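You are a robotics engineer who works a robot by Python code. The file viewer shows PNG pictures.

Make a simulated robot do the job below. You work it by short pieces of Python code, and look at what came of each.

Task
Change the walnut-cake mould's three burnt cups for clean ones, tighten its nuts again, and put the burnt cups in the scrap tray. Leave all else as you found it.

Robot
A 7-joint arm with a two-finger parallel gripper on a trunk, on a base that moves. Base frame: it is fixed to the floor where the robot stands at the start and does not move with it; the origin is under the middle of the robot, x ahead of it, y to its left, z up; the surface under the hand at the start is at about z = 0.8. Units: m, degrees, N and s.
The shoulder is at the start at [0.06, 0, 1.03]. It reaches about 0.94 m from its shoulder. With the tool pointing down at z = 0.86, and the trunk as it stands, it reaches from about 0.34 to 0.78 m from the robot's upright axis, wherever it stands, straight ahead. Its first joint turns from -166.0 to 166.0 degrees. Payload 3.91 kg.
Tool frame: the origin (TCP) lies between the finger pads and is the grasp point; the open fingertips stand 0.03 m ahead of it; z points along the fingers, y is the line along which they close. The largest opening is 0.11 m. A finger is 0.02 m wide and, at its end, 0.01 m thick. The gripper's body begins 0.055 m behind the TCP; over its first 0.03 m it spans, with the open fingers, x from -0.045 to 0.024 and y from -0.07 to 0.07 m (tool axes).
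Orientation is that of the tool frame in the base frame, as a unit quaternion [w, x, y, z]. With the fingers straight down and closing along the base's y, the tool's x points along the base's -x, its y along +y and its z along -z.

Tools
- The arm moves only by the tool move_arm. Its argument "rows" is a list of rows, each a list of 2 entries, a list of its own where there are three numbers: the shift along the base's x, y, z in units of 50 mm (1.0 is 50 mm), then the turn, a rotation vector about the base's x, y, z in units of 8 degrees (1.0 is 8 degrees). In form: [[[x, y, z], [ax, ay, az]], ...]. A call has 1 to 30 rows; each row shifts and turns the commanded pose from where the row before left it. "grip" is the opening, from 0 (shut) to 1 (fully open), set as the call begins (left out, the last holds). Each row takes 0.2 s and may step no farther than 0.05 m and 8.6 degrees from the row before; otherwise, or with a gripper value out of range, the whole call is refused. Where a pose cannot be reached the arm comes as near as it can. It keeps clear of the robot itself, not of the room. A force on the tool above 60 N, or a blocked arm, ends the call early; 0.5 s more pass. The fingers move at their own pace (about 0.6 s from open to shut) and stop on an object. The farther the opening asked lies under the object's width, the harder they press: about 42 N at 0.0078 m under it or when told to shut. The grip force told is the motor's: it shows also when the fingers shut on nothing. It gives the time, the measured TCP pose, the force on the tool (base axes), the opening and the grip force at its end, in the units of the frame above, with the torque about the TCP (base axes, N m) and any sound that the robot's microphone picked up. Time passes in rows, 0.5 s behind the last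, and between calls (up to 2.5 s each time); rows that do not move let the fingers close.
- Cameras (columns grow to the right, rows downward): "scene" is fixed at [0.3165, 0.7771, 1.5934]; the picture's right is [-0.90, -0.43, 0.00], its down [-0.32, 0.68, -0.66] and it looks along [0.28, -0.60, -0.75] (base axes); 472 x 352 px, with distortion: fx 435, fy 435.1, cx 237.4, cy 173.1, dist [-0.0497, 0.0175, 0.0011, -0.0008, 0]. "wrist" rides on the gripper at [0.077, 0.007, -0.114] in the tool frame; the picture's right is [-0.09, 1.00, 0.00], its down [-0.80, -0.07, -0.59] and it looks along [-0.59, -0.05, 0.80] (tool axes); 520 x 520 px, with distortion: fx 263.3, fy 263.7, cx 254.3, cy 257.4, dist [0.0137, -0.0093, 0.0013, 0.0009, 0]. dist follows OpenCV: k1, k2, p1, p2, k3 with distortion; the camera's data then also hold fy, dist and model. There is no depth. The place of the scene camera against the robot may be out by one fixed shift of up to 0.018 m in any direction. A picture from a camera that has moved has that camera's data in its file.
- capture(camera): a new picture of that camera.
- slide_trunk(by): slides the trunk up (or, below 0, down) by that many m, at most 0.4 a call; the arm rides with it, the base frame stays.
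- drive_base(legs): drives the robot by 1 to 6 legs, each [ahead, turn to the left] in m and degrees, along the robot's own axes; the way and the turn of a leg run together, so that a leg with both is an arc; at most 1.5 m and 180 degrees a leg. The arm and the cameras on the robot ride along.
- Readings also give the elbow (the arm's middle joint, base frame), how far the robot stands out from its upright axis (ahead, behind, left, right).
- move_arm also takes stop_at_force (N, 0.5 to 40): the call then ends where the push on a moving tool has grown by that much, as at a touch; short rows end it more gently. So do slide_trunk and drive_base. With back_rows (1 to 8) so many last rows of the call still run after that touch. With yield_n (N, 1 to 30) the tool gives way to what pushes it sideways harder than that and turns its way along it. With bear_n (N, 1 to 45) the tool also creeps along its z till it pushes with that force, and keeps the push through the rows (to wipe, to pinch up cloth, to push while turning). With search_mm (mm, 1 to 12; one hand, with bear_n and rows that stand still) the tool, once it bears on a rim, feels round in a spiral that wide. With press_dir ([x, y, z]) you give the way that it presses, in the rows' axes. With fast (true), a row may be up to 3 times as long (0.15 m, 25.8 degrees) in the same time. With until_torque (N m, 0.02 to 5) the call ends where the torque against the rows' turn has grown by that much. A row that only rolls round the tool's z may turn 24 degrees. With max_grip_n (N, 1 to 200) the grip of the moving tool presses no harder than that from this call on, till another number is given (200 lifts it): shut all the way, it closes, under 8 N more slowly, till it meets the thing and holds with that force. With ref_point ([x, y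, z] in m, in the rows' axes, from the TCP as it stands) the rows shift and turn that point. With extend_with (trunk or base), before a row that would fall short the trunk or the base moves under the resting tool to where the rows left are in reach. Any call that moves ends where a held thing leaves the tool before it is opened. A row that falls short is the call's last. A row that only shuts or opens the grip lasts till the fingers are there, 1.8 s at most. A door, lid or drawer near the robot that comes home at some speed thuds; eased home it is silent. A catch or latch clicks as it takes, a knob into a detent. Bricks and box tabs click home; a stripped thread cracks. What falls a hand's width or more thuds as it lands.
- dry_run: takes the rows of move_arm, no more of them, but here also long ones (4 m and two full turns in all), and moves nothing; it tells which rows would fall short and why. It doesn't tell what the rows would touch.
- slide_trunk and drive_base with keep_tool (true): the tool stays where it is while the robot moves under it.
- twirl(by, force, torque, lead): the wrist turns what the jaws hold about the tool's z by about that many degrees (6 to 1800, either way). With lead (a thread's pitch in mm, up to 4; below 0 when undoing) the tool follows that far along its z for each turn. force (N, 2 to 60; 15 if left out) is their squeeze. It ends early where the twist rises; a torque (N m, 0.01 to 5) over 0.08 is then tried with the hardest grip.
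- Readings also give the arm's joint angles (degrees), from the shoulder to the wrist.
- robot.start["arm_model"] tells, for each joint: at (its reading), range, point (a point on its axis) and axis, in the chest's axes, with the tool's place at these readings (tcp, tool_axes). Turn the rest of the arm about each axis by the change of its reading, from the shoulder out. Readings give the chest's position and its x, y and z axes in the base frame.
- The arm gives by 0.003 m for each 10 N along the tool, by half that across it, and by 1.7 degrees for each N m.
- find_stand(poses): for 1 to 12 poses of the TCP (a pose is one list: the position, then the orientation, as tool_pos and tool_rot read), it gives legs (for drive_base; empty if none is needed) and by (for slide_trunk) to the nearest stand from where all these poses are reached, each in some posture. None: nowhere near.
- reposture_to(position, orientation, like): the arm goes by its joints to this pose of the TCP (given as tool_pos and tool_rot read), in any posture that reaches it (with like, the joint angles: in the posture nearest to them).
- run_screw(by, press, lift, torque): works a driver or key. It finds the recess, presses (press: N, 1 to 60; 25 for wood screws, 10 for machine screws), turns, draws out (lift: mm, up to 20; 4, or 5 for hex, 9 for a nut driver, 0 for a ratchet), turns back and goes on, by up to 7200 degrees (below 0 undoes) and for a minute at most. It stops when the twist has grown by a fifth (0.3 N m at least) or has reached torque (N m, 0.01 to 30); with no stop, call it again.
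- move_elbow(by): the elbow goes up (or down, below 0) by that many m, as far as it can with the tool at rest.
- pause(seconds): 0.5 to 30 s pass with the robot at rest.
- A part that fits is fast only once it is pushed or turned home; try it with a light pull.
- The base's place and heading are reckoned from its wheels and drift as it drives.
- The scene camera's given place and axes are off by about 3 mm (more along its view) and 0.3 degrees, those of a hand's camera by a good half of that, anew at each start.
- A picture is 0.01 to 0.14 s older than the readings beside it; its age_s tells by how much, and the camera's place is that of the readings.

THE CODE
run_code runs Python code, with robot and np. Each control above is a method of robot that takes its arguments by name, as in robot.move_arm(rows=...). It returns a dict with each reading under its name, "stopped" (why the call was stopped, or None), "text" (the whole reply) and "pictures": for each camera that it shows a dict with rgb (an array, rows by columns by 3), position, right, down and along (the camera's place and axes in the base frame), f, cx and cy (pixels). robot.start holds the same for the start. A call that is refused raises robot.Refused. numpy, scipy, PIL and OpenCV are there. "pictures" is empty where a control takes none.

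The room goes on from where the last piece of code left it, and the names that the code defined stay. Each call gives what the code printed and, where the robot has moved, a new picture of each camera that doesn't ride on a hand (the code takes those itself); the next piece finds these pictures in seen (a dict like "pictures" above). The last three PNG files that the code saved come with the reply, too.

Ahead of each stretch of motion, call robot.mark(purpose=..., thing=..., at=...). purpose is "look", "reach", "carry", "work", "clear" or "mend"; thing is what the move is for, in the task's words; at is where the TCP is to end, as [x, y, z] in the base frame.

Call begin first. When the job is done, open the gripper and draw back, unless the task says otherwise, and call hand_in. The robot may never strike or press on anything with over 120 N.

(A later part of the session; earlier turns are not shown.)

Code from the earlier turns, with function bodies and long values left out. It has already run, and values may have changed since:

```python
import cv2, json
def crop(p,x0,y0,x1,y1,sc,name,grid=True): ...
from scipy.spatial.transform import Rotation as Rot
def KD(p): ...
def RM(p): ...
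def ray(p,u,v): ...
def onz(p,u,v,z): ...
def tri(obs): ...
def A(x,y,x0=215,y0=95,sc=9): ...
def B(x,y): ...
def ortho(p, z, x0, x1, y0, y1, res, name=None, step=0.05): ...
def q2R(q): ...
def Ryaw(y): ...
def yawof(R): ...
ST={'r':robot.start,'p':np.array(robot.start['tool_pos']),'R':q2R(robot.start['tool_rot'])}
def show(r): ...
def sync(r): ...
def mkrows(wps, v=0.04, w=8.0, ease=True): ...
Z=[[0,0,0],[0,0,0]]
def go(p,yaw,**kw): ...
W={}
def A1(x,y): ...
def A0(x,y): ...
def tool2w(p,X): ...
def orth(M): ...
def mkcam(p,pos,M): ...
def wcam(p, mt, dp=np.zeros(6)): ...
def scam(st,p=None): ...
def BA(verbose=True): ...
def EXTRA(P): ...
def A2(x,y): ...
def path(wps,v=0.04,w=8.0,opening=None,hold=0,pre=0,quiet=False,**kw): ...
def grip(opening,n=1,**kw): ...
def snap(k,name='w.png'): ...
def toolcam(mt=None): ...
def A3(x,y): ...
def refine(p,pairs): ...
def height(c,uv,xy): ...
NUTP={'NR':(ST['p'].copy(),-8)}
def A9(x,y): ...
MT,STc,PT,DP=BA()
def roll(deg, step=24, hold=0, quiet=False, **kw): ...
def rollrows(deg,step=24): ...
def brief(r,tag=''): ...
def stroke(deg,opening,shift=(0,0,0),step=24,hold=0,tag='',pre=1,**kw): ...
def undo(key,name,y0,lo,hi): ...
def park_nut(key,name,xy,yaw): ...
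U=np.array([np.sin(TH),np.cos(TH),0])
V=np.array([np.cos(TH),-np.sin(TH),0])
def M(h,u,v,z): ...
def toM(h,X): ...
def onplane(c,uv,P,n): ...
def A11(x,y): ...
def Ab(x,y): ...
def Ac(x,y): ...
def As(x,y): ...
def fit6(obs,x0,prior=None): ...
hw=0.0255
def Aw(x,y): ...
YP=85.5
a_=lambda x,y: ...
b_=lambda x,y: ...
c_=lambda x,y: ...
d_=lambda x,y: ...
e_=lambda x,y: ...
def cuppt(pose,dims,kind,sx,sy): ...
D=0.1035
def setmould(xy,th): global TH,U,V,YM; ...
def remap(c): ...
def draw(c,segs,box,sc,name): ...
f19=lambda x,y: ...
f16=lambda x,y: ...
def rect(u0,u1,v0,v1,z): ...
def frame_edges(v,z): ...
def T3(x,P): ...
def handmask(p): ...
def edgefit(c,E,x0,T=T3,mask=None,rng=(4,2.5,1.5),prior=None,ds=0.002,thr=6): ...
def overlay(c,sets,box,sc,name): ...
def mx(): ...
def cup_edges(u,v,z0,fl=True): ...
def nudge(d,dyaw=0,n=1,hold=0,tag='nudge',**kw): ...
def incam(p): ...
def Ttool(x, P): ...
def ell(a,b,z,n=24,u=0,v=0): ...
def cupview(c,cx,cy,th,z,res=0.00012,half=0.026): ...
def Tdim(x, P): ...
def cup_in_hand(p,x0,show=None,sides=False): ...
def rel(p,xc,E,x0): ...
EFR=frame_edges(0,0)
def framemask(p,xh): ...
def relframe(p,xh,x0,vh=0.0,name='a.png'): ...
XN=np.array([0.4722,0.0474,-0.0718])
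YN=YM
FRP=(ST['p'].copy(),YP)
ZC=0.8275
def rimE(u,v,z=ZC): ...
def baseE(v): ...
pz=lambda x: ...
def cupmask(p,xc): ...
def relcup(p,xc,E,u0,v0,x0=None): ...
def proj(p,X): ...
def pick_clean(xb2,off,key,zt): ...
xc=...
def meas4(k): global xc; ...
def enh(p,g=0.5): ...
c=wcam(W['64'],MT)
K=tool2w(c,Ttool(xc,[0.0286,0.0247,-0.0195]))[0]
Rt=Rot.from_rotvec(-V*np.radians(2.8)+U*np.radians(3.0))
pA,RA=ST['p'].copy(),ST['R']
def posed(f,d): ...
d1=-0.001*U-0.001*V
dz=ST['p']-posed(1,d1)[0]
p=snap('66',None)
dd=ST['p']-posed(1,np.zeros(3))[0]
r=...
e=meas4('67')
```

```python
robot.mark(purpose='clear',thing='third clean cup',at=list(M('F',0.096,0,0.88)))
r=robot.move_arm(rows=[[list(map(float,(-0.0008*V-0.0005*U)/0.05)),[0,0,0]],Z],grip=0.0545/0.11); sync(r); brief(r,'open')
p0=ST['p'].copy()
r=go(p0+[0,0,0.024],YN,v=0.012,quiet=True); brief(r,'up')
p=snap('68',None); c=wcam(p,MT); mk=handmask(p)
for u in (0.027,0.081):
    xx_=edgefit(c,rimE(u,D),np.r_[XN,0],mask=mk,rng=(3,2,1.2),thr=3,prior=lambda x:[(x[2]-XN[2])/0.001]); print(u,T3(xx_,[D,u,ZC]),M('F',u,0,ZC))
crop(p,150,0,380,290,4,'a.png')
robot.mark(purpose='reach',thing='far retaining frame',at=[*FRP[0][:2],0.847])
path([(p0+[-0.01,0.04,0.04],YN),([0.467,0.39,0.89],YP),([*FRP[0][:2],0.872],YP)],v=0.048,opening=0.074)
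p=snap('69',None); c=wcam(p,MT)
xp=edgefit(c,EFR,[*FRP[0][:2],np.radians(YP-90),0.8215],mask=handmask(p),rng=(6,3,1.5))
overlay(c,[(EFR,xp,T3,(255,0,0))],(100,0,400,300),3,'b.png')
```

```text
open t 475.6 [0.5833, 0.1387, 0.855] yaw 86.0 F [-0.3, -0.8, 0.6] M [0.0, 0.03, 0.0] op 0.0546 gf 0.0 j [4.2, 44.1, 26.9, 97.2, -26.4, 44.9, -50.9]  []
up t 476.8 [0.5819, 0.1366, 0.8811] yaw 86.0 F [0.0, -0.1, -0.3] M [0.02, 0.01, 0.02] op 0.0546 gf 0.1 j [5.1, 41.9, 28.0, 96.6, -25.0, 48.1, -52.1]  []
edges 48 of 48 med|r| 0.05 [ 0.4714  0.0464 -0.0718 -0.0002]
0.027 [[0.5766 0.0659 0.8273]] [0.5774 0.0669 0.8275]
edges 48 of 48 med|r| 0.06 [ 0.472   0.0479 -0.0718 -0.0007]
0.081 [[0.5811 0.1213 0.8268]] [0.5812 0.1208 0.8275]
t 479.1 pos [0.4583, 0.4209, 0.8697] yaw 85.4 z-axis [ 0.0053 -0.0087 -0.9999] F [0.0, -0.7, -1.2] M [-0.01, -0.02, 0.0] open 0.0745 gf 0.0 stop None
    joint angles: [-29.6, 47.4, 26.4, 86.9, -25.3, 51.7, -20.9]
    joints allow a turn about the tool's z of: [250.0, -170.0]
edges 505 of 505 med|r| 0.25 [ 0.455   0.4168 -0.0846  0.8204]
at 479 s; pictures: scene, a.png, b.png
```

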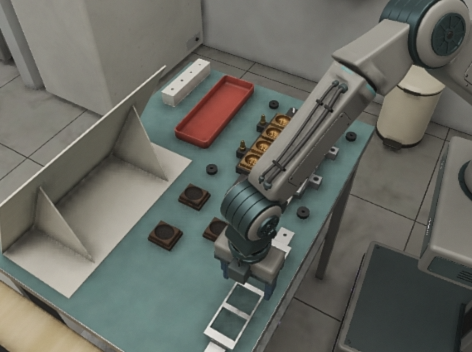

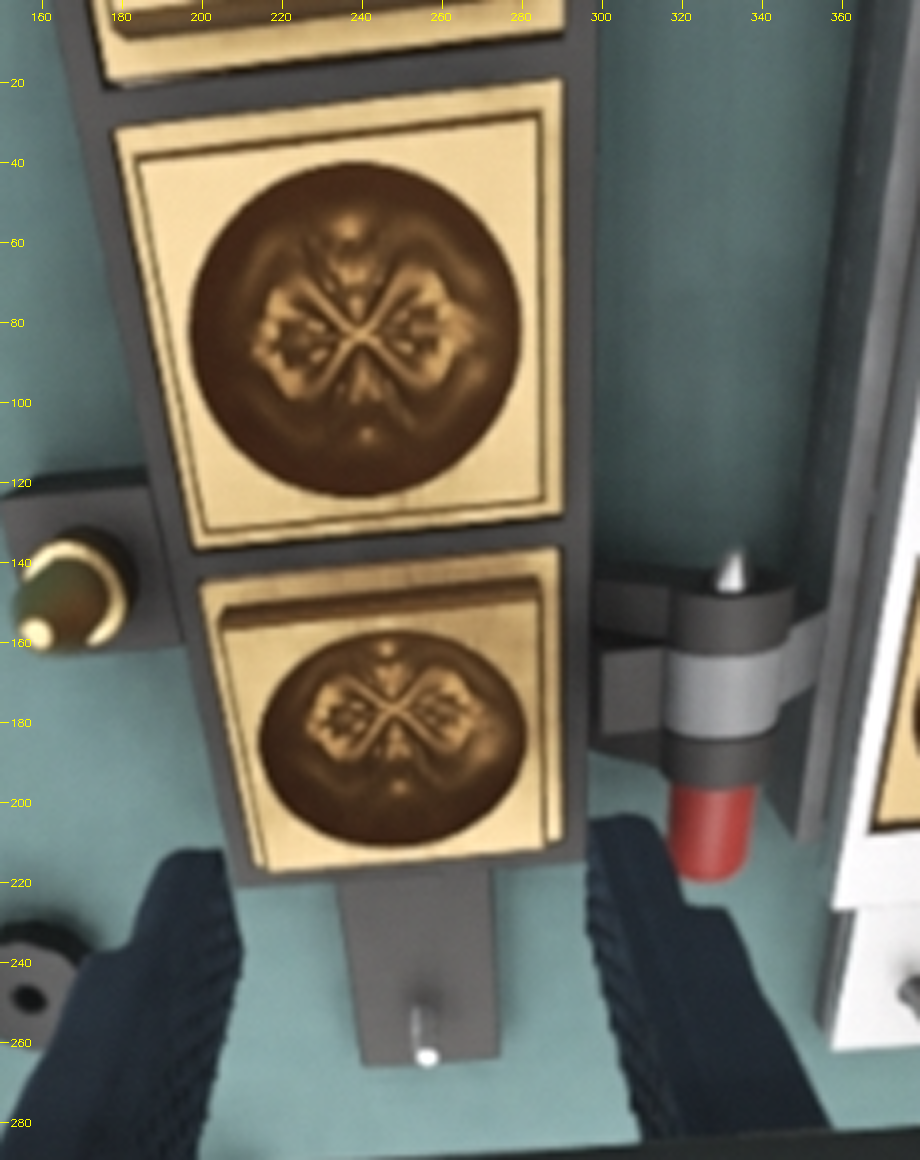

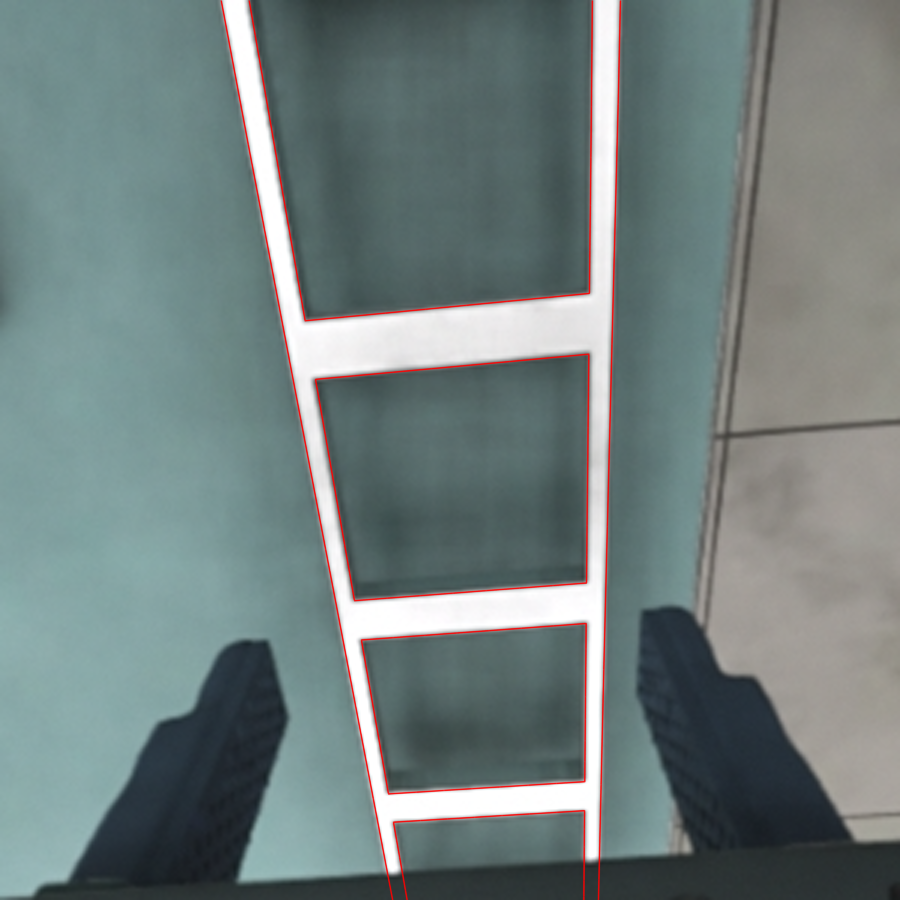

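```python
ST['p']=ST['p']+0.4*(c['tp']-ST['p']); yp=90+np.degrees(xp[2])
r=go([xp[0],xp[1],0.8468],yp,v=0.015,stop_at_force=5,quiet=True); brief(r,'down')
r=grip(0,n=2); p=snap('70',None)
xh=edgefit(incam(p),EFR,[0,0,0,-0.026,0,0],T=Ttool,mask=handmask(p),rng=(5,3,1.5))
assert 0.056<r['opening']<0.061
tg=M('F',-xh[1]-0.0003,-xh[0]-0.0004,0.852-xh[3]); yf=YN-np.degrees(xh[2])
robot.mark(purpose='carry',thing='far retaining frame',at=[*tg[:2],0.855])
p0=ST['p'].copy()
path([(p0+[0,0,0.03],yp),(p0+[0.005,-0.025,0.06],yp),(tg+[-0.006,0.025,0.032],yf),(tg+[0,0,0.02],yf),(tg,yf)],v=0.038,hold=2)
p=snap('71',None)
xh=edgefit(incam(p),EFR,xh,T=Ttool,mask=handmask(p),rng=(3,1.5))
a,b,xb=relframe(p,xh,XN,vh=D)
```

```text
down t 480.5 [0.4546, 0.4152, 0.8458] yaw 84.8 F [0.3, 0.3, -0.3] M [-0.02, -0.05, 0.01] op 0.0745 gf 0.1 j [-29.6, 48.6, 25.7, 89.2, -25.8, 48.1, -19.9]  []
t 481.2 pos [0.455, 0.4151, 0.8458] yaw 84.9 z-axis [-0.0039  0.0073 -1.    ] F [0.0, -0.8, 0.4] M [0.06, 0.0, -0.02] open 0.0589 gf 41.9 stop None
    mean force: [0.32, -0.26, 0.72]
    joint angles: [-29.3, 48.6, 25.9, 89.2, -25.6, 47.9, -20.2]
    joints allow a turn about the tool's z of: [250.0, -170.0]
edges 383 of 394 med|r| 0.43 [ 0.0001  0.0008  0.0038 -0.0265 -0.0072 -0.0119]
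t 484.5 pos [0.5719, 0.0383, 0.8776] yaw 85.5 z-axis [ 0.0001  0.0028 -1.    ] F [0.2, -0.2, -1.8] M [0.04, -0.03, 0.06] open 0.0589 gf 42.0 stop None
    mean force: [-0.28, 0.0, -2.47]
    joint angles: [15.8, 38.8, 27.1, 102.7, -23.9, 44.2, -62.1]
    joints allow a turn about the tool's z of: [300.0, -140.0]
edges 370 of 374 med|r| 0.37 [ 0.0001  0.0007  0.004  -0.0261 -0.0036 -0.0083]
edges 117 of 118 med|r| 0.30 [ 0.4722  0.0468 -0.0732  0.0008]
by cups: (dv,du,z) right hole, middle, left hole
 [[-0.0027 -0.0001  0.8295]
 [-0.0029 -0.      0.8514]
 [-0.0029 -0.0001  0.8292]]
edges 432 of 432 med|r| 0.19 [ 0.4713  0.0481 -0.0735 -0.0009]
by other frame
 [[-0.0016 -0.0012  0.8295]
 [-0.0019 -0.0012  0.8514]
 [-0.0019 -0.0012  0.8292]]
tool [0.5723 0.0387 0.8775] 85.6083897825729
at 485 s; pictures: scene, a.png
```

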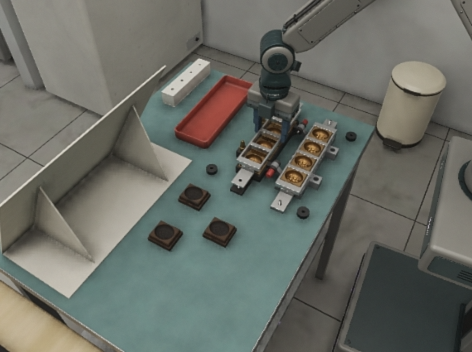

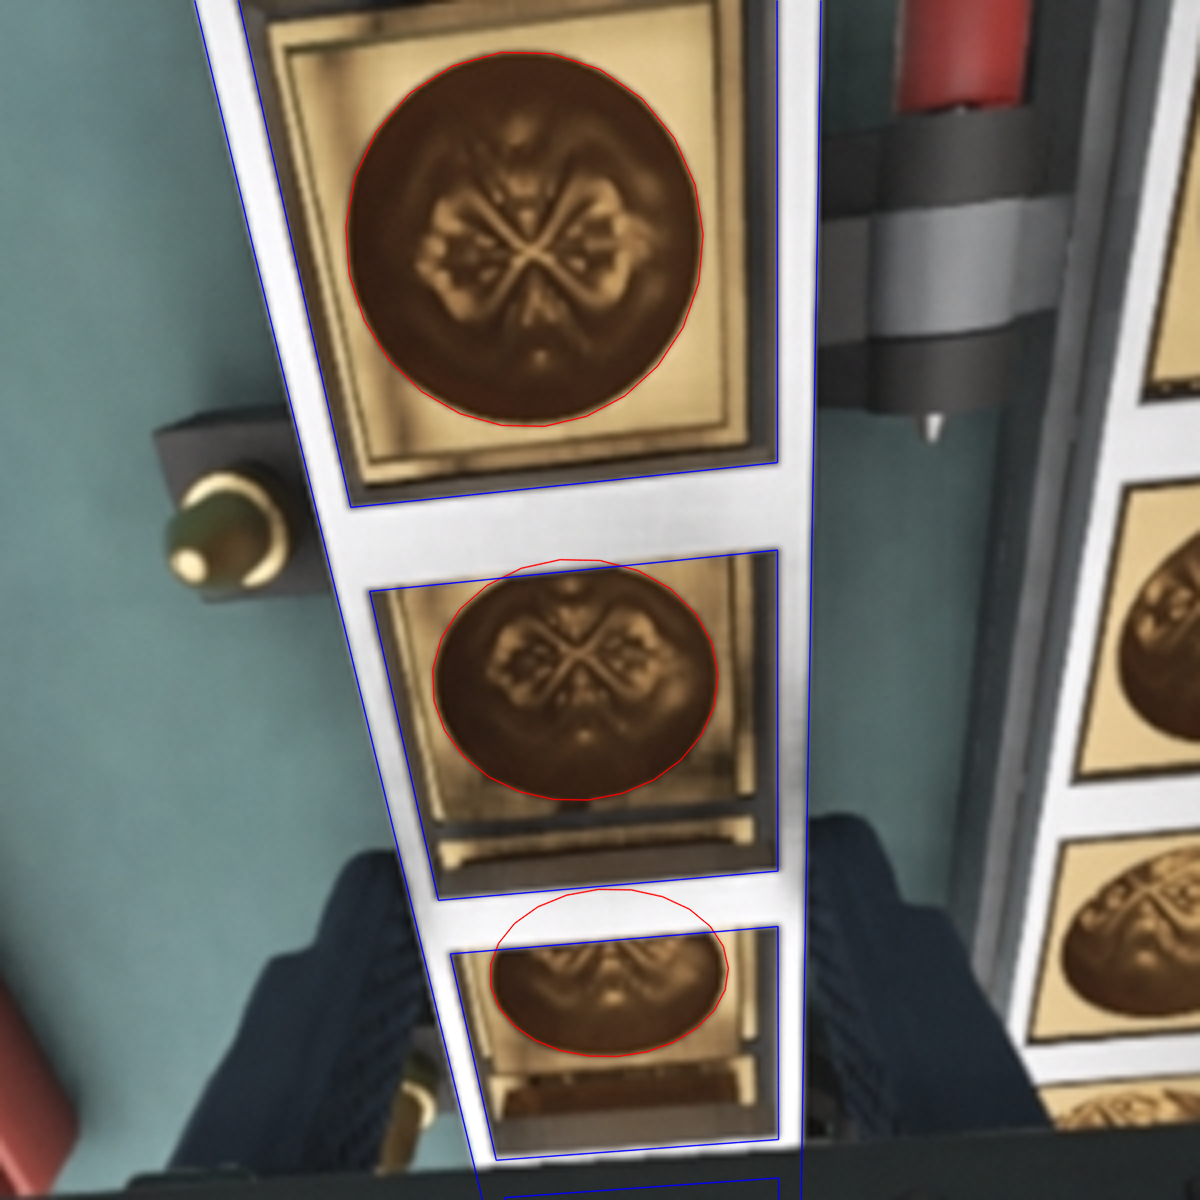

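```python
r=nudge(0.0023*V+0.0002*U+[0,0,-0.0045],n=2,hold=1,stop_at_force=4)
p=snap('72',None); a,b,xb=relframe(p,xh,XN,vh=D)
if np.abs(a[:,:2]).max()<0.0011 and r['stopped'] is None:
    r=nudge([0,0,-0.023],n=8,stop_at_force=5,tag='down')
    p=snap('73',None); xh2=edgefit(incam(p),EFR,xh,T=Ttool,mask=handmask(p),rng=(3,1.5)); a,b,xb=relframe(p,xh2,XN,vh=D)
```

```text
nudge t 485.5 [0.5745, 0.0394, 0.8733] yaw 85.5 F [0.2, 0.2, -1.7] M [0.01, 0.0, -0.01] op 0.0589 gf 42.0 j [15.6, 39.6, 26.8, 102.0, -24.1, 44.2, -62.1]  []
edges 119 of 123 med|r| 0.31 [ 0.4716  0.0474 -0.0731  0.0009]
by cups: (dv,du,z) right hole, middle, left hole
 [[ 0.0006 -0.0003  0.8255]
 [ 0.0005 -0.0002  0.8473]
 [ 0.0006 -0.0003  0.825 ]]
edges 422 of 423 med|r| 0.20 [ 0.4707  0.0486 -0.0738 -0.0009]
by other frame
 [[ 0.0017 -0.0014  0.8255]
 [ 0.0015 -0.0013  0.8473]
 [ 0.0015 -0.0014  0.825 ]]
tool [0.5752 0.0388 0.8734] 85.58193969132257
down t 487.5 [0.5754, 0.0394, 0.8598] yaw 85.5 F [0.0, 1.6, -2.0] M [0.06, 0.01, 0.06] op 0.0589 gf 41.9 j [15.1, 40.9, 26.1, 102.4, -24.8, 42.5, -61.6] stopped in row 7: the force on the tool changed by as much as was asked; the commanded pose now lies on the row's line, as far along as the tool got []
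edges 367 of 376 med|r| 0.30 [ 0.0001  0.0007  0.0035 -0.0263 -0.0063 -0.0174]
edges 131 of 131 med|r| 0.35 [ 0.4723  0.0474 -0.0731  0.0009]
by cups: (dv,du,z) right hole, middle, left hole
 [[ 0.0001 -0.0007  0.8114]
 [-0.0002 -0.0006  0.8328]
 [ 0.0002 -0.0007  0.8103]]
edges 367 of 367 med|r| 0.19 [ 0.4715  0.0486 -0.0738 -0.0009]
by other frame
 [[ 0.0012 -0.0017  0.8114]
 [ 0.0008 -0.0017  0.8328]
 [ 0.001  -0.0017  0.8103]]
tool [0.5752 0.0385 0.8591] 85.6112582369122
at 487 s; pictures: scene, a.png
```

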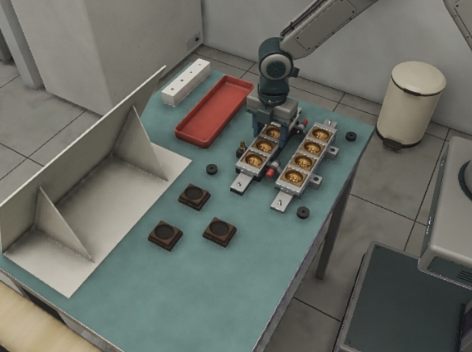

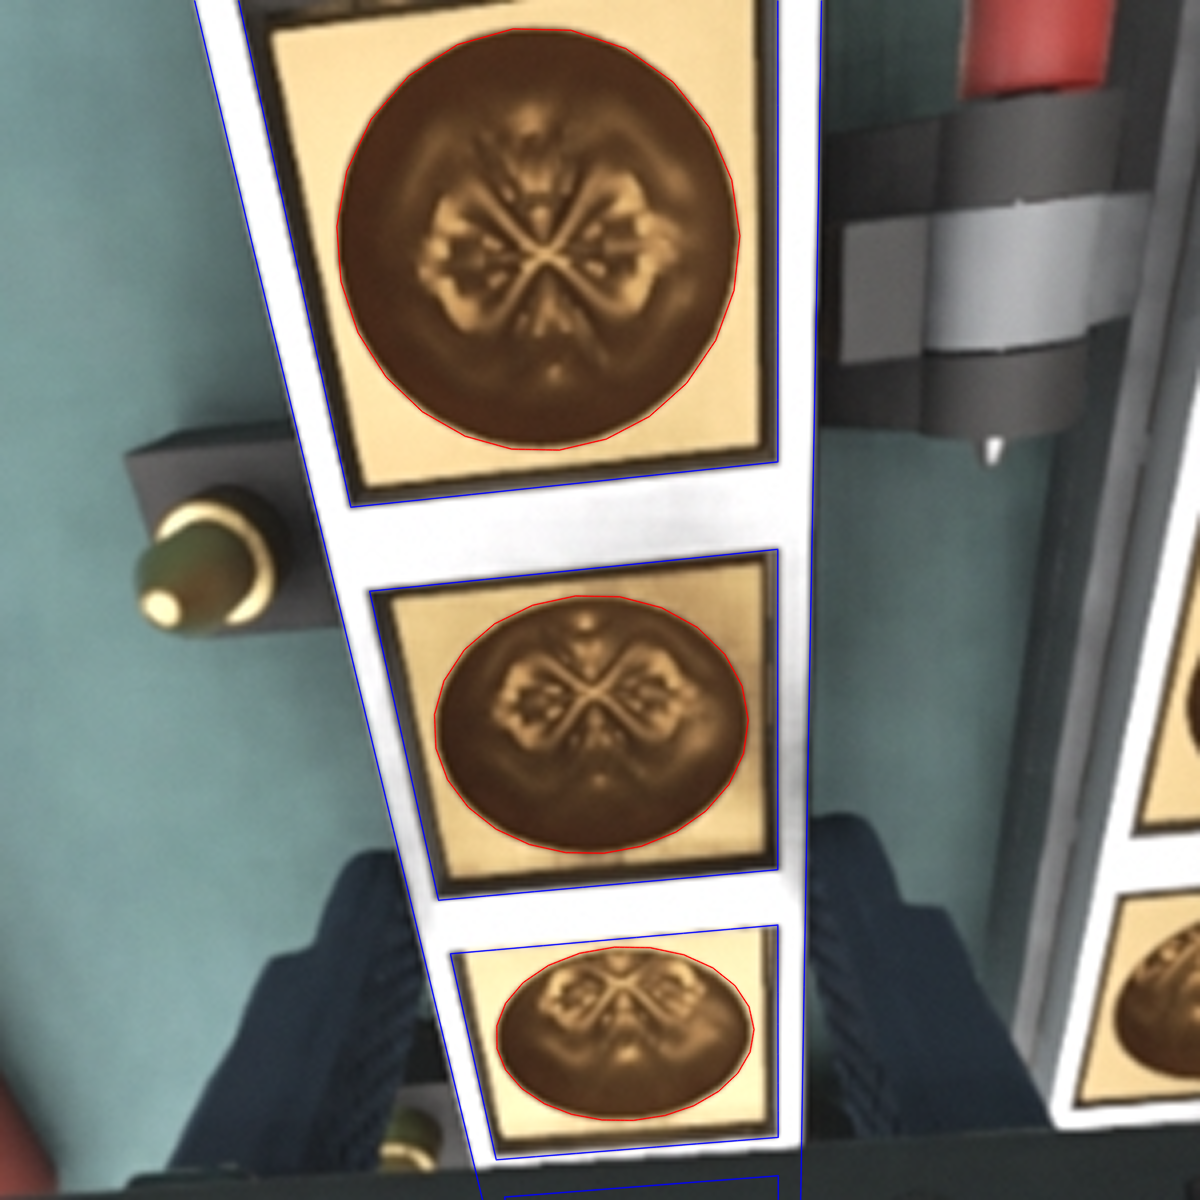

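```python
rows=[[list(map(float,0.001*U/0.05)),[0,0,0]]]+[[[0,0,-0.002/0.05],[0,0,0]]]*5
r=robot.move_arm(rows=rows,stop_at_force=7); sync(r); brief(r,'down')
p=snap('73',None); xh2=edgefit(incam(p),EFR,xh,T=Ttool,mask=handmask(p),rng=(3,1.5)); a,b,xb=relframe(p,xh2,XN,vh=D)
```

```text
down t 489.3 [0.5744, 0.039, 0.8556] yaw 85.5 F [-0.9, -0.2, 0.9] M [-0.07, 0.0, 0.02] op 0.0589 gf 41.9 j [14.9, 41.5, 25.9, 102.0, -24.9, 42.4, -61.6] stopped in row 6: the force on the tool changed by as much as was asked; the commanded pose now lies on the row's line, as far along as the tool got []
edges 370 of 370 med|r| 0.35 [ 0.0001  0.0007  0.0036 -0.0261 -0.0013 -0.0088]
edges 123 of 123 med|r| 0.34 [ 0.4717  0.0473 -0.0746  0.0012]
by cups: (dv,du,z) right hole, middle, left hole
 [[ 0.0008 -0.0001  0.8067]
 [ 0.0006 -0.0002  0.8293]
 [ 0.0006 -0.0001  0.8079]]
edges 364 of 365 med|r| 0.21 [ 0.4704  0.0485 -0.074  -0.0006]
by other frame
 [[ 0.0021 -0.0012  0.8067]
 [ 0.002  -0.0012  0.8293]
 [ 0.0021 -0.0012  0.8079]]
tool [0.5755 0.0386 0.8554] 85.55194434036729
at 489 s; pictures: scene, a.png
```

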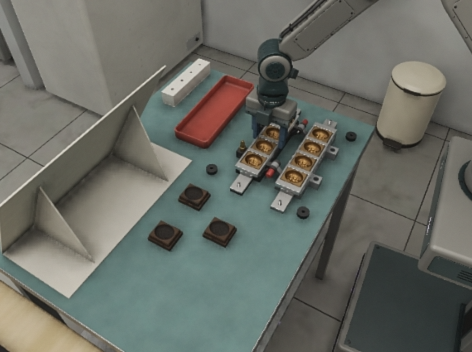

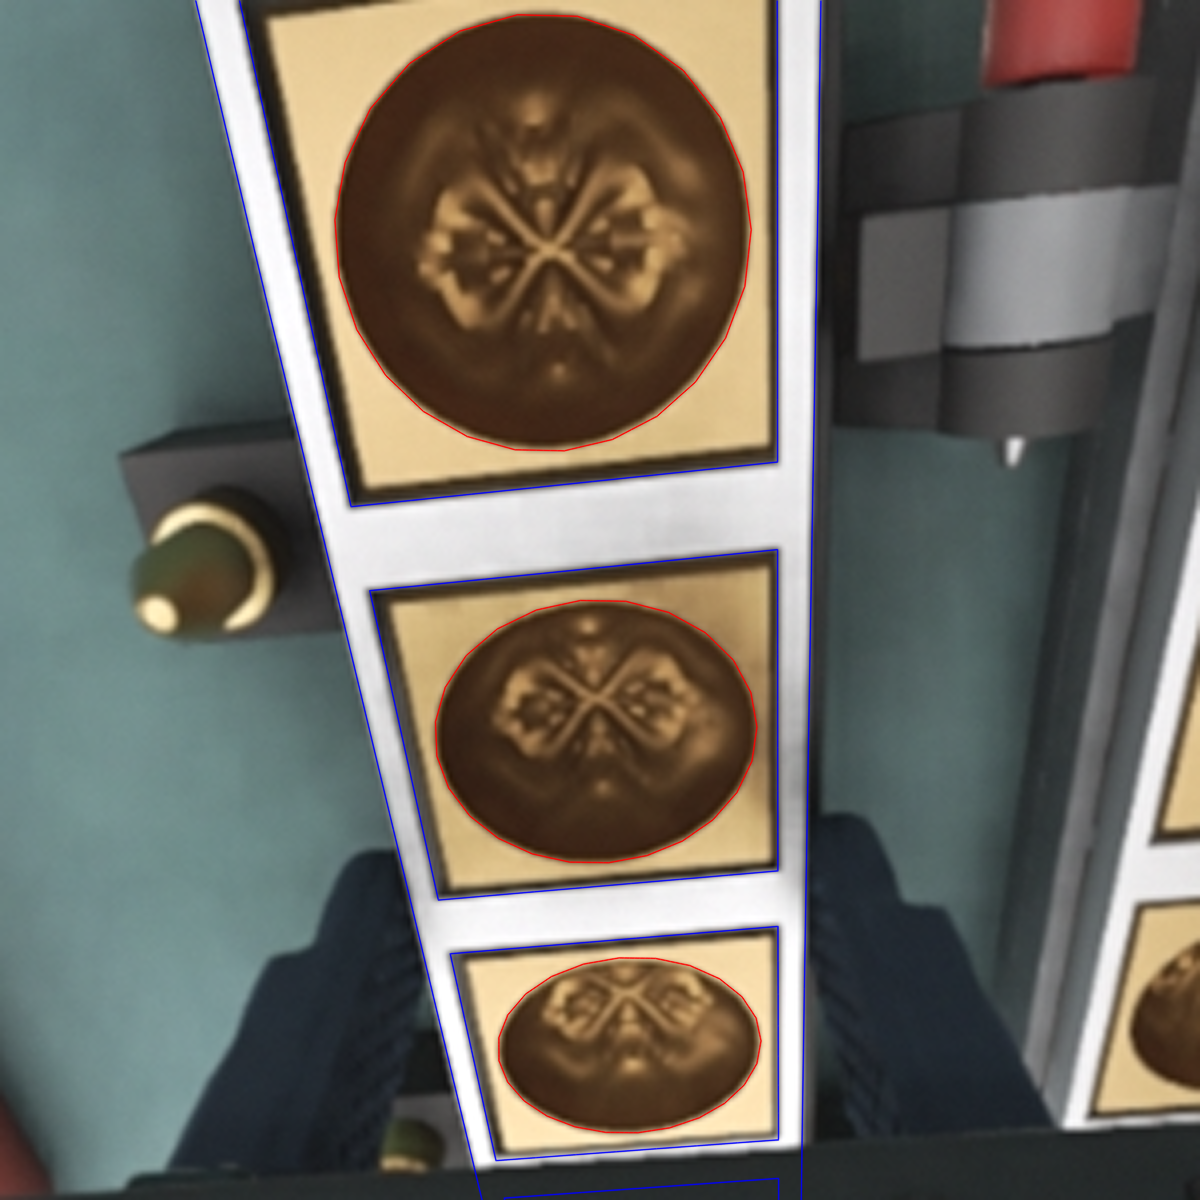

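```python
robot.mark(purpose='clear',thing='far retaining frame',at=list(M('F',0,0,0.885)))
grip(0.070)
p0=ST['p'].copy(); r=go(p0+[0,0,0.022],YN,v=0.02,quiet=True)
NP={k:v[0][:2].copy() for k,v in NUTP.items()}; print(NP)
robot.mark(purpose='reach',thing='far right nut',at=[*NP['FR'],0.836])
path([(p0+[0,-0.02,0.04],YN),([0.615,-0.10,0.893],YN),([*NP['FR'],0.878],YN),([*NP['FR'],0.86],YN)],v=0.035,opening=0.038)
p=snap('74')
```

```text
t 489.9 pos [0.5772, 0.0396, 0.8542] yaw 85.5 z-axis [-0.0026  0.0058 -1.    ] F [0.0, 0.8, -0.3] M [-0.01, 0.02, -0.03] open 0.0697 gf 0.1 stop None
    mean force: [-0.49, -0.31, 0.05]
    joint angles: [14.9, 41.7, 25.9, 101.8, -24.9, 42.5, -61.6]
    joints allow a turn about the tool's z of: [300.0, -140.0]
{'NR': array([ 0.3974, -0.0854]), 'FR': array([ 0.6247, -0.1143]), 'FL': array([0.6684, 0.1715]), 'NL': array([0.4271, 0.1986])}
t 492.8 pos [0.6246, -0.1155, 0.8582] yaw 85.7 z-axis [-0.0042  0.0016 -1.    ] F [0.1, -1.5, 0.2] M [0.0, 0.01, 0.02] open 0.0375 gf 0.1 stop None
    joint angles: [28.2, 47.8, 25.2, 88.0, -24.4, 49.9, -80.0]
    joints allow a turn about the tool's z of: [310.0, -110.0]
at 493 s; pictures: scene, w.png
```

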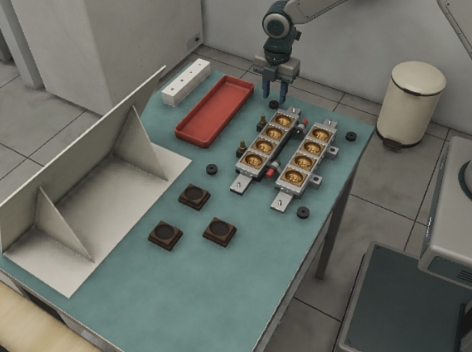

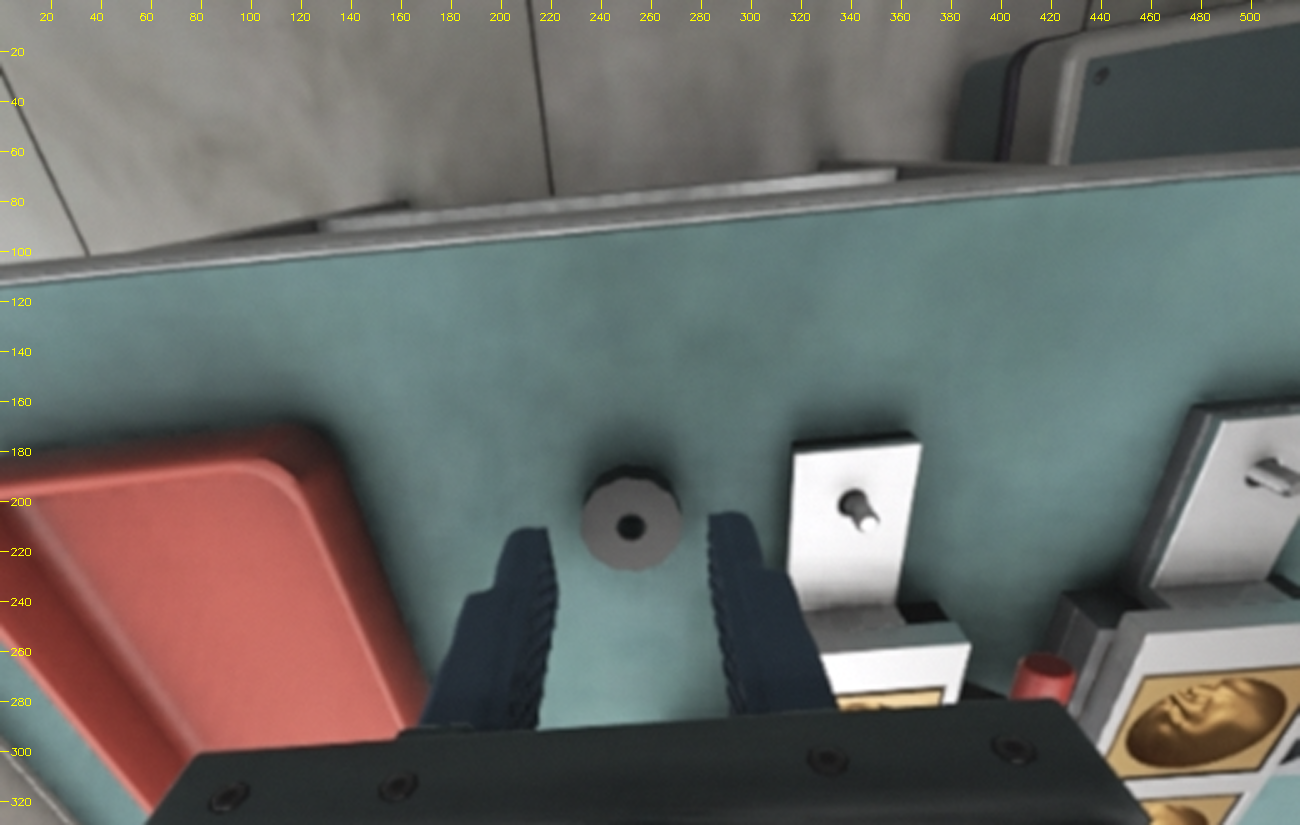

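```python
def arc(r,a0,a1,z=0,n=16):
    t=np.radians(np.linspace(a0,a1,n+1)); P=np.c_[r*np.cos(t),r*np.sin(t),np.full(n+1,z)]; return [(P[i],P[i+1]) for i in range(n)]
ENUT=arc(0.00365,0,360,n=16)+arc(0.0133,20,160,n=12)
def nut_tool(p,z,free=False,name=None):
    # nut's top centre in the tool's frame (dv,du), at the given depth
    x=edgefit(incam(p),ENUT,[0,0,0,-z],T=Ttool,rng=(5,2.5,1.2),thr=2,prior=lambda x:[x[2]/0.001,(x[3]+z)/(0.01 if free else 1e-5)])
    if name: overlay(enh(incam(p),0.7),[(ENUT,x,Ttool,(255,0,0))],(170,150,380,290),6,name)
    return x
p=W['74']; c=wcam(p,MT)
xq=nut_tool(p,c['tp'][2]-0.8115,name='a.png'); xq2=nut_tool(p,c['tp'][2]-0.8115,free=True)
NW=tool2w(c,Ttool(xq,[0,0,0]))[0]; print(NW,tool2w(c,Ttool(xq2,[0,0,0]))[0],c['tp'],ST['p'])
def tabE(h,s):
    v=D if h=='F' else 0; z=0.8085
    P=[np.array(q) for q in[(v-0.0158,s*0.125,z),(v-0.0158,s*0.167,z),(v+0.0158,s*0.167,z),(v+0.0158,s*0.125,z)]]
    return [(P[i],P[i+1]) for i in range(3)]
def endE(h,s):
    v=D if h=='F' else 0; z=0.8287
    P=[np.array(q) for q in[(v-0.0297,s*0.06,z),(v-0.0297,s*0.1178,z),(v+0.0297,s*0.1178,z),(v+0.0297,s*0.06,z)]]
    return [(P[i],P[i+1]) for i in range(3)]+rect(s*0.081-0.0222,s*0.081+0.0222,v-hw,v+hw,z)
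def fitend(p,h,s,mask=None):
    c=wcam(p,MT); return c,edgefit(c,tabE(h,s)+endE(h,s),np.r_[XN,0],mask=handmask(p) if mask is None else mask,rng=(5,2.5,1.2),prior=lambda x:[(x[2]-XN[2])/0.005,x[3]/0.002])
def toloc(x,X): d=X[:2]-x[:2]; c_,s_=np.cos(x[2]),np.sin(x[2]); return np.array([c_*d[0]+s_*d[1],-s_*d[0]+c_*d[1]])
c,xe=fitend(p,'F',-1)
for z in (0.8195,0.8205,0.8215): print(z,toloc(xe,onz(c,*Aw(869,524),z+xe[3]))-[D,-0.1518])
overlay(c,[(tabE('F',-1)+endE('F',-1)+[(np.array([D,-0.1518,0.8085]),np.array([D,-0.1518,0.8205]))],xe,T3,(255,0,0))],(290,160,420,290),8,'b.png')
```

```text
edges 56 of 56 med|r| 0.29 [ 0.0001 -0.0003 -0.     -0.0468]
edges 56 of 56 med|r| 0.08 [-0.0001 -0.0024 -0.     -0.0429]
[ 0.6245 -0.1168  0.8115] [ 0.6242 -0.1189  0.8154] [ 0.6247 -0.1166  0.8583] [ 0.6247 -0.1148  0.8593]
edges 82 of 82 med|r| 0.07 [ 0.4727  0.0458 -0.0674  0.0001]
0.8195 [-0.0014  0.0004]
0.8205 [-0.0011 -0.0001]
0.8215 [-0.0008 -0.0006]
at 493 s; pictures: a.png, b.png
```

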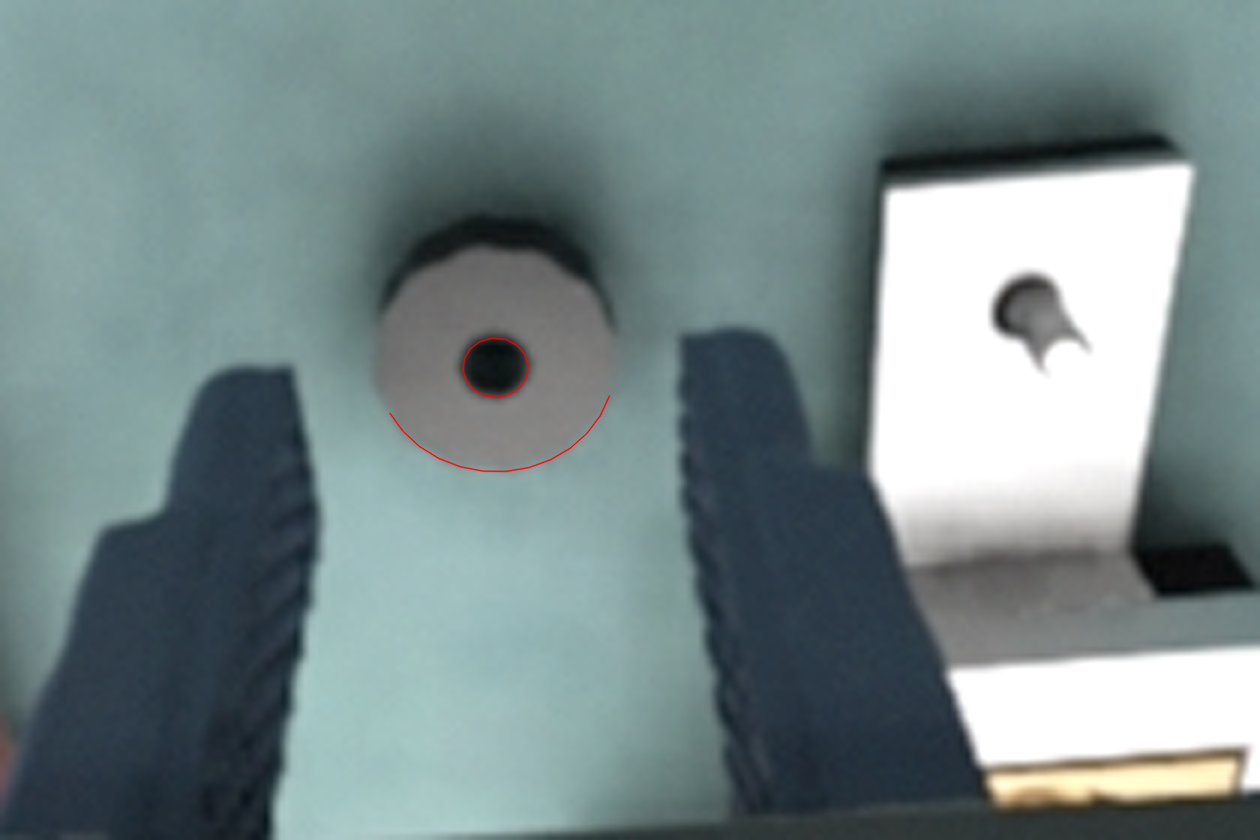

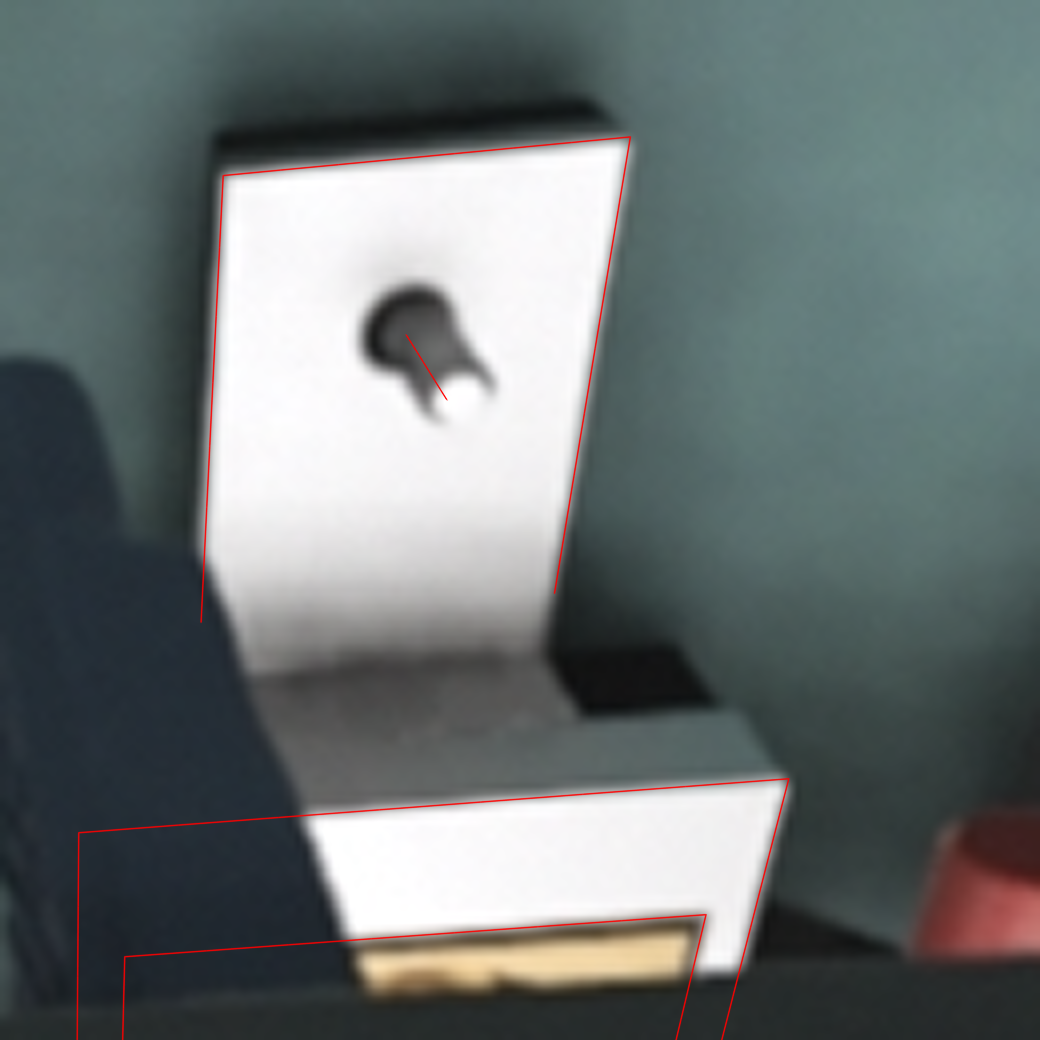

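```python
ZN=0.812
def nutmask(p,xq):
    m=handmask(p); t=np.linspace(0,2*np.pi,16); P=np.array([(0.0148*np.cos(a),0.0148*np.sin(a),z) for a in t for z in(0,-0.012)])
    cv2.fillConvexPoly(m,cv2.convexHull(proj(incam(p),Ttool(xq,P)).astype(np.int32)),0); return m
def nut_err(key,h,s,so,zt):
    p=snap(key,None); xq=nut_tool(p,zt); c,xe=fitend(p,h,s,mask=nutmask(p,xq))
    X=tool2w(c,Ttool(xq,[0,0,-0.012]))[0]; v=D if h=='F' else 0
    S=T3(xe[:3],[v+so[0],s*0.1518+so[1],0.8205])[0]; e=X-S; e[2]-=xe[3]; print('  nut bottom - stud tip',e,'tool',c['tp'])
    overlay(enh(c,0.7),[(tabE(h,s)+endE(h,s),xe,T3,(255,0,0)),(ENUT,xq,lambda x,P:tool2w(c,Ttool(x,P)),(0,255,0))],(150,130,360,300),5,'a.png')
    return e,xq,S
def fetch_nut(key,name,NW,y0,h,s,so,y1,S):
    r=go([NW[0],NW[1],0.8365],y0,v=0.015,stop_at_force=5,quiet=True); brief(r,'down')
    r=grip(0.0215,n=2); assert 0.024<r['opening']<0.029
    p=snap(key+'g',None); zt=wcam(p,MT)['tp'][2]-ZN; xq=nut_tool(p,zt); print('zt',zt)
    robot.mark(purpose='carry',thing=name,at=[S[0],S[1],0.826+zt])
    off=Ryaw(y1).apply(Ttool(xq,[0,0,0])[0]); tg=np.array([S[0]-off[0],S[1]-off[1],0.8205+0.0125+zt+0.004]); p0=ST['p'].copy()
    w=lambda f,z:np.r_[p0[:2]+f*(tg[:2]-p0[:2]),z]
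    path([(w(0,p0[2]+0.018),y0),(w(0.2,tg[2]+0.01),y0+0.25*(y1-y0)),(w(0.92,tg[2]+0.011),y0+0.93*(y1-y0)),(w(1,tg[2]+0.007),y1),(tg,y1)],v=0.02,w=8,hold=1,quiet=True); brief(ST['r'],'hover')
    return zt
so=np.array([-0.001,-0.0001]); S=T3(xe[:3],[D+so[0],-0.1518+so[1],0.8205])[0]; print(S)
zt=fetch_nut('FR','far right nut',NW,YN,'F',-1,so,128,S)
e,xq,S=nut_err('75','F',-1,so,zt)
```

```text
[ 0.5647 -0.1126  0.8205]
down t 494.1 [0.6244, -0.1187, 0.8375] yaw 85.6 F [0.6, -0.5, 0.5] M [-0.01, -0.01, 0.05] op 0.0375 gf 0.0 j [27.8, 49.8, 24.4, 88.1, -25.2, 47.8, -79.6]  []
t 494.9 pos [0.6244, -0.1186, 0.8377] yaw 86.3 z-axis [-0.0042  0.0016 -1.    ] F [-0.7, 0.1, 1.1] M [0.02, 0.03, 0.01] open 0.0255 gf 20.3 stop None
    mean force: [-0.44, 0.18, 0.73]
    joint angles: [27.8, 49.8, 24.5, 88.1, -25.3, 47.9, -80.0]
    joints allow a turn about the tool's z of: [310.0, -110.0]
edges 56 of 56 med|r| 0.29 [ 0.0001  0.0006  0.     -0.0252]
zt 0.02518517522700825
hover t 497.0 [0.5668, -0.1127, 0.8631] yaw 127.9 F [0.5, -0.6, -1.0] M [0.02, -0.01, -0.01] op 0.0254 gf 19.9 j [38.0, 43.1, 34.9, 101.9, -33.4, 45.7, -114.3]  []
edges 54 of 56 med|r| 0.18 [ 0.0001  0.0006 -0.     -0.0252]
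edges 97 of 98 med|r| 0.10 [ 0.4737  0.0458 -0.0686  0.0007]
  nut bottom - stud tip [ 0.0011 -0.0007  0.0051] tool [ 0.567  -0.1139  0.8635]
at 497 s; pictures: scene, a.png
```

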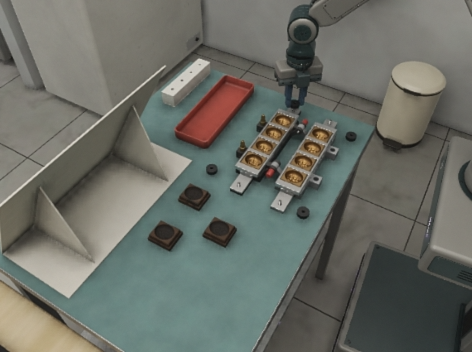

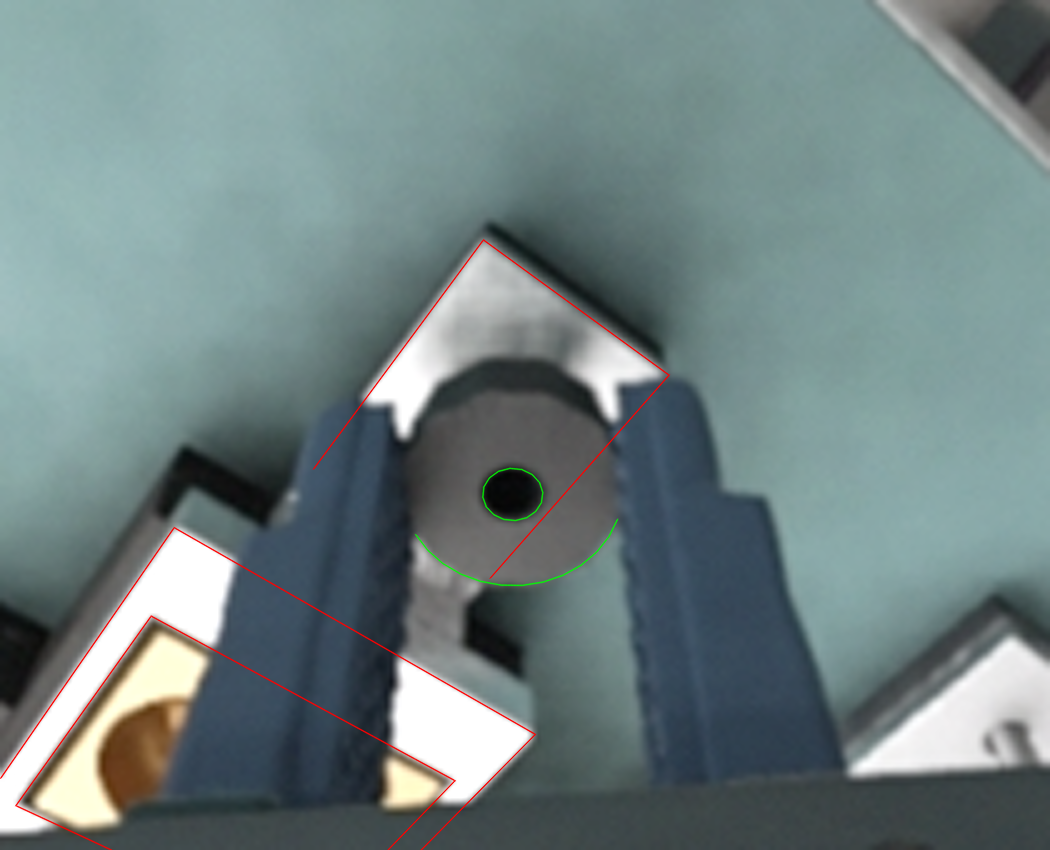

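```python
def seat_nut(e):
    rows=[[[float(-0.7*e[0]/0.05),float(-0.7*e[1]/0.05),-0.002/0.05],[0,0,0]]]+[[[0,0,-0.002/0.05],[0,0,0]]]*int(np.ceil((e[2]+0.010)/0.002))
    r=robot.move_arm(rows=rows,stop_at_force=4); sync(r); brief(r,'seat'); return r
r=seat_nut(e); e,xq,S=nut_err('76','F',-1,so,zt)
```

```text
seat t 498.8 [0.5651, -0.1126, 0.8528] yaw 127.8 F [-0.5, -0.2, 0.8] M [-0.05, 0.03, -0.02] op 0.0254 gf 20.1 j [37.5, 43.9, 34.2, 102.3, -34.1, 44.5, -113.5] stopped in row 6: the force on the tool changed by as much as was asked; the commanded pose now lies on the row's line, as far along as the tool got []
edges 53 of 56 med|r| 0.20 [ 0.0001  0.0004 -0.     -0.0252]
edges 76 of 79 med|r| 0.07 [ 0.4722  0.0458 -0.0691  0.0002]
  nut bottom - stud tip [ 0.0004 -0.0005 -0.0047] tool [ 0.5646 -0.1135  0.8532]
at 499 s; pictures: scene, a.png
```

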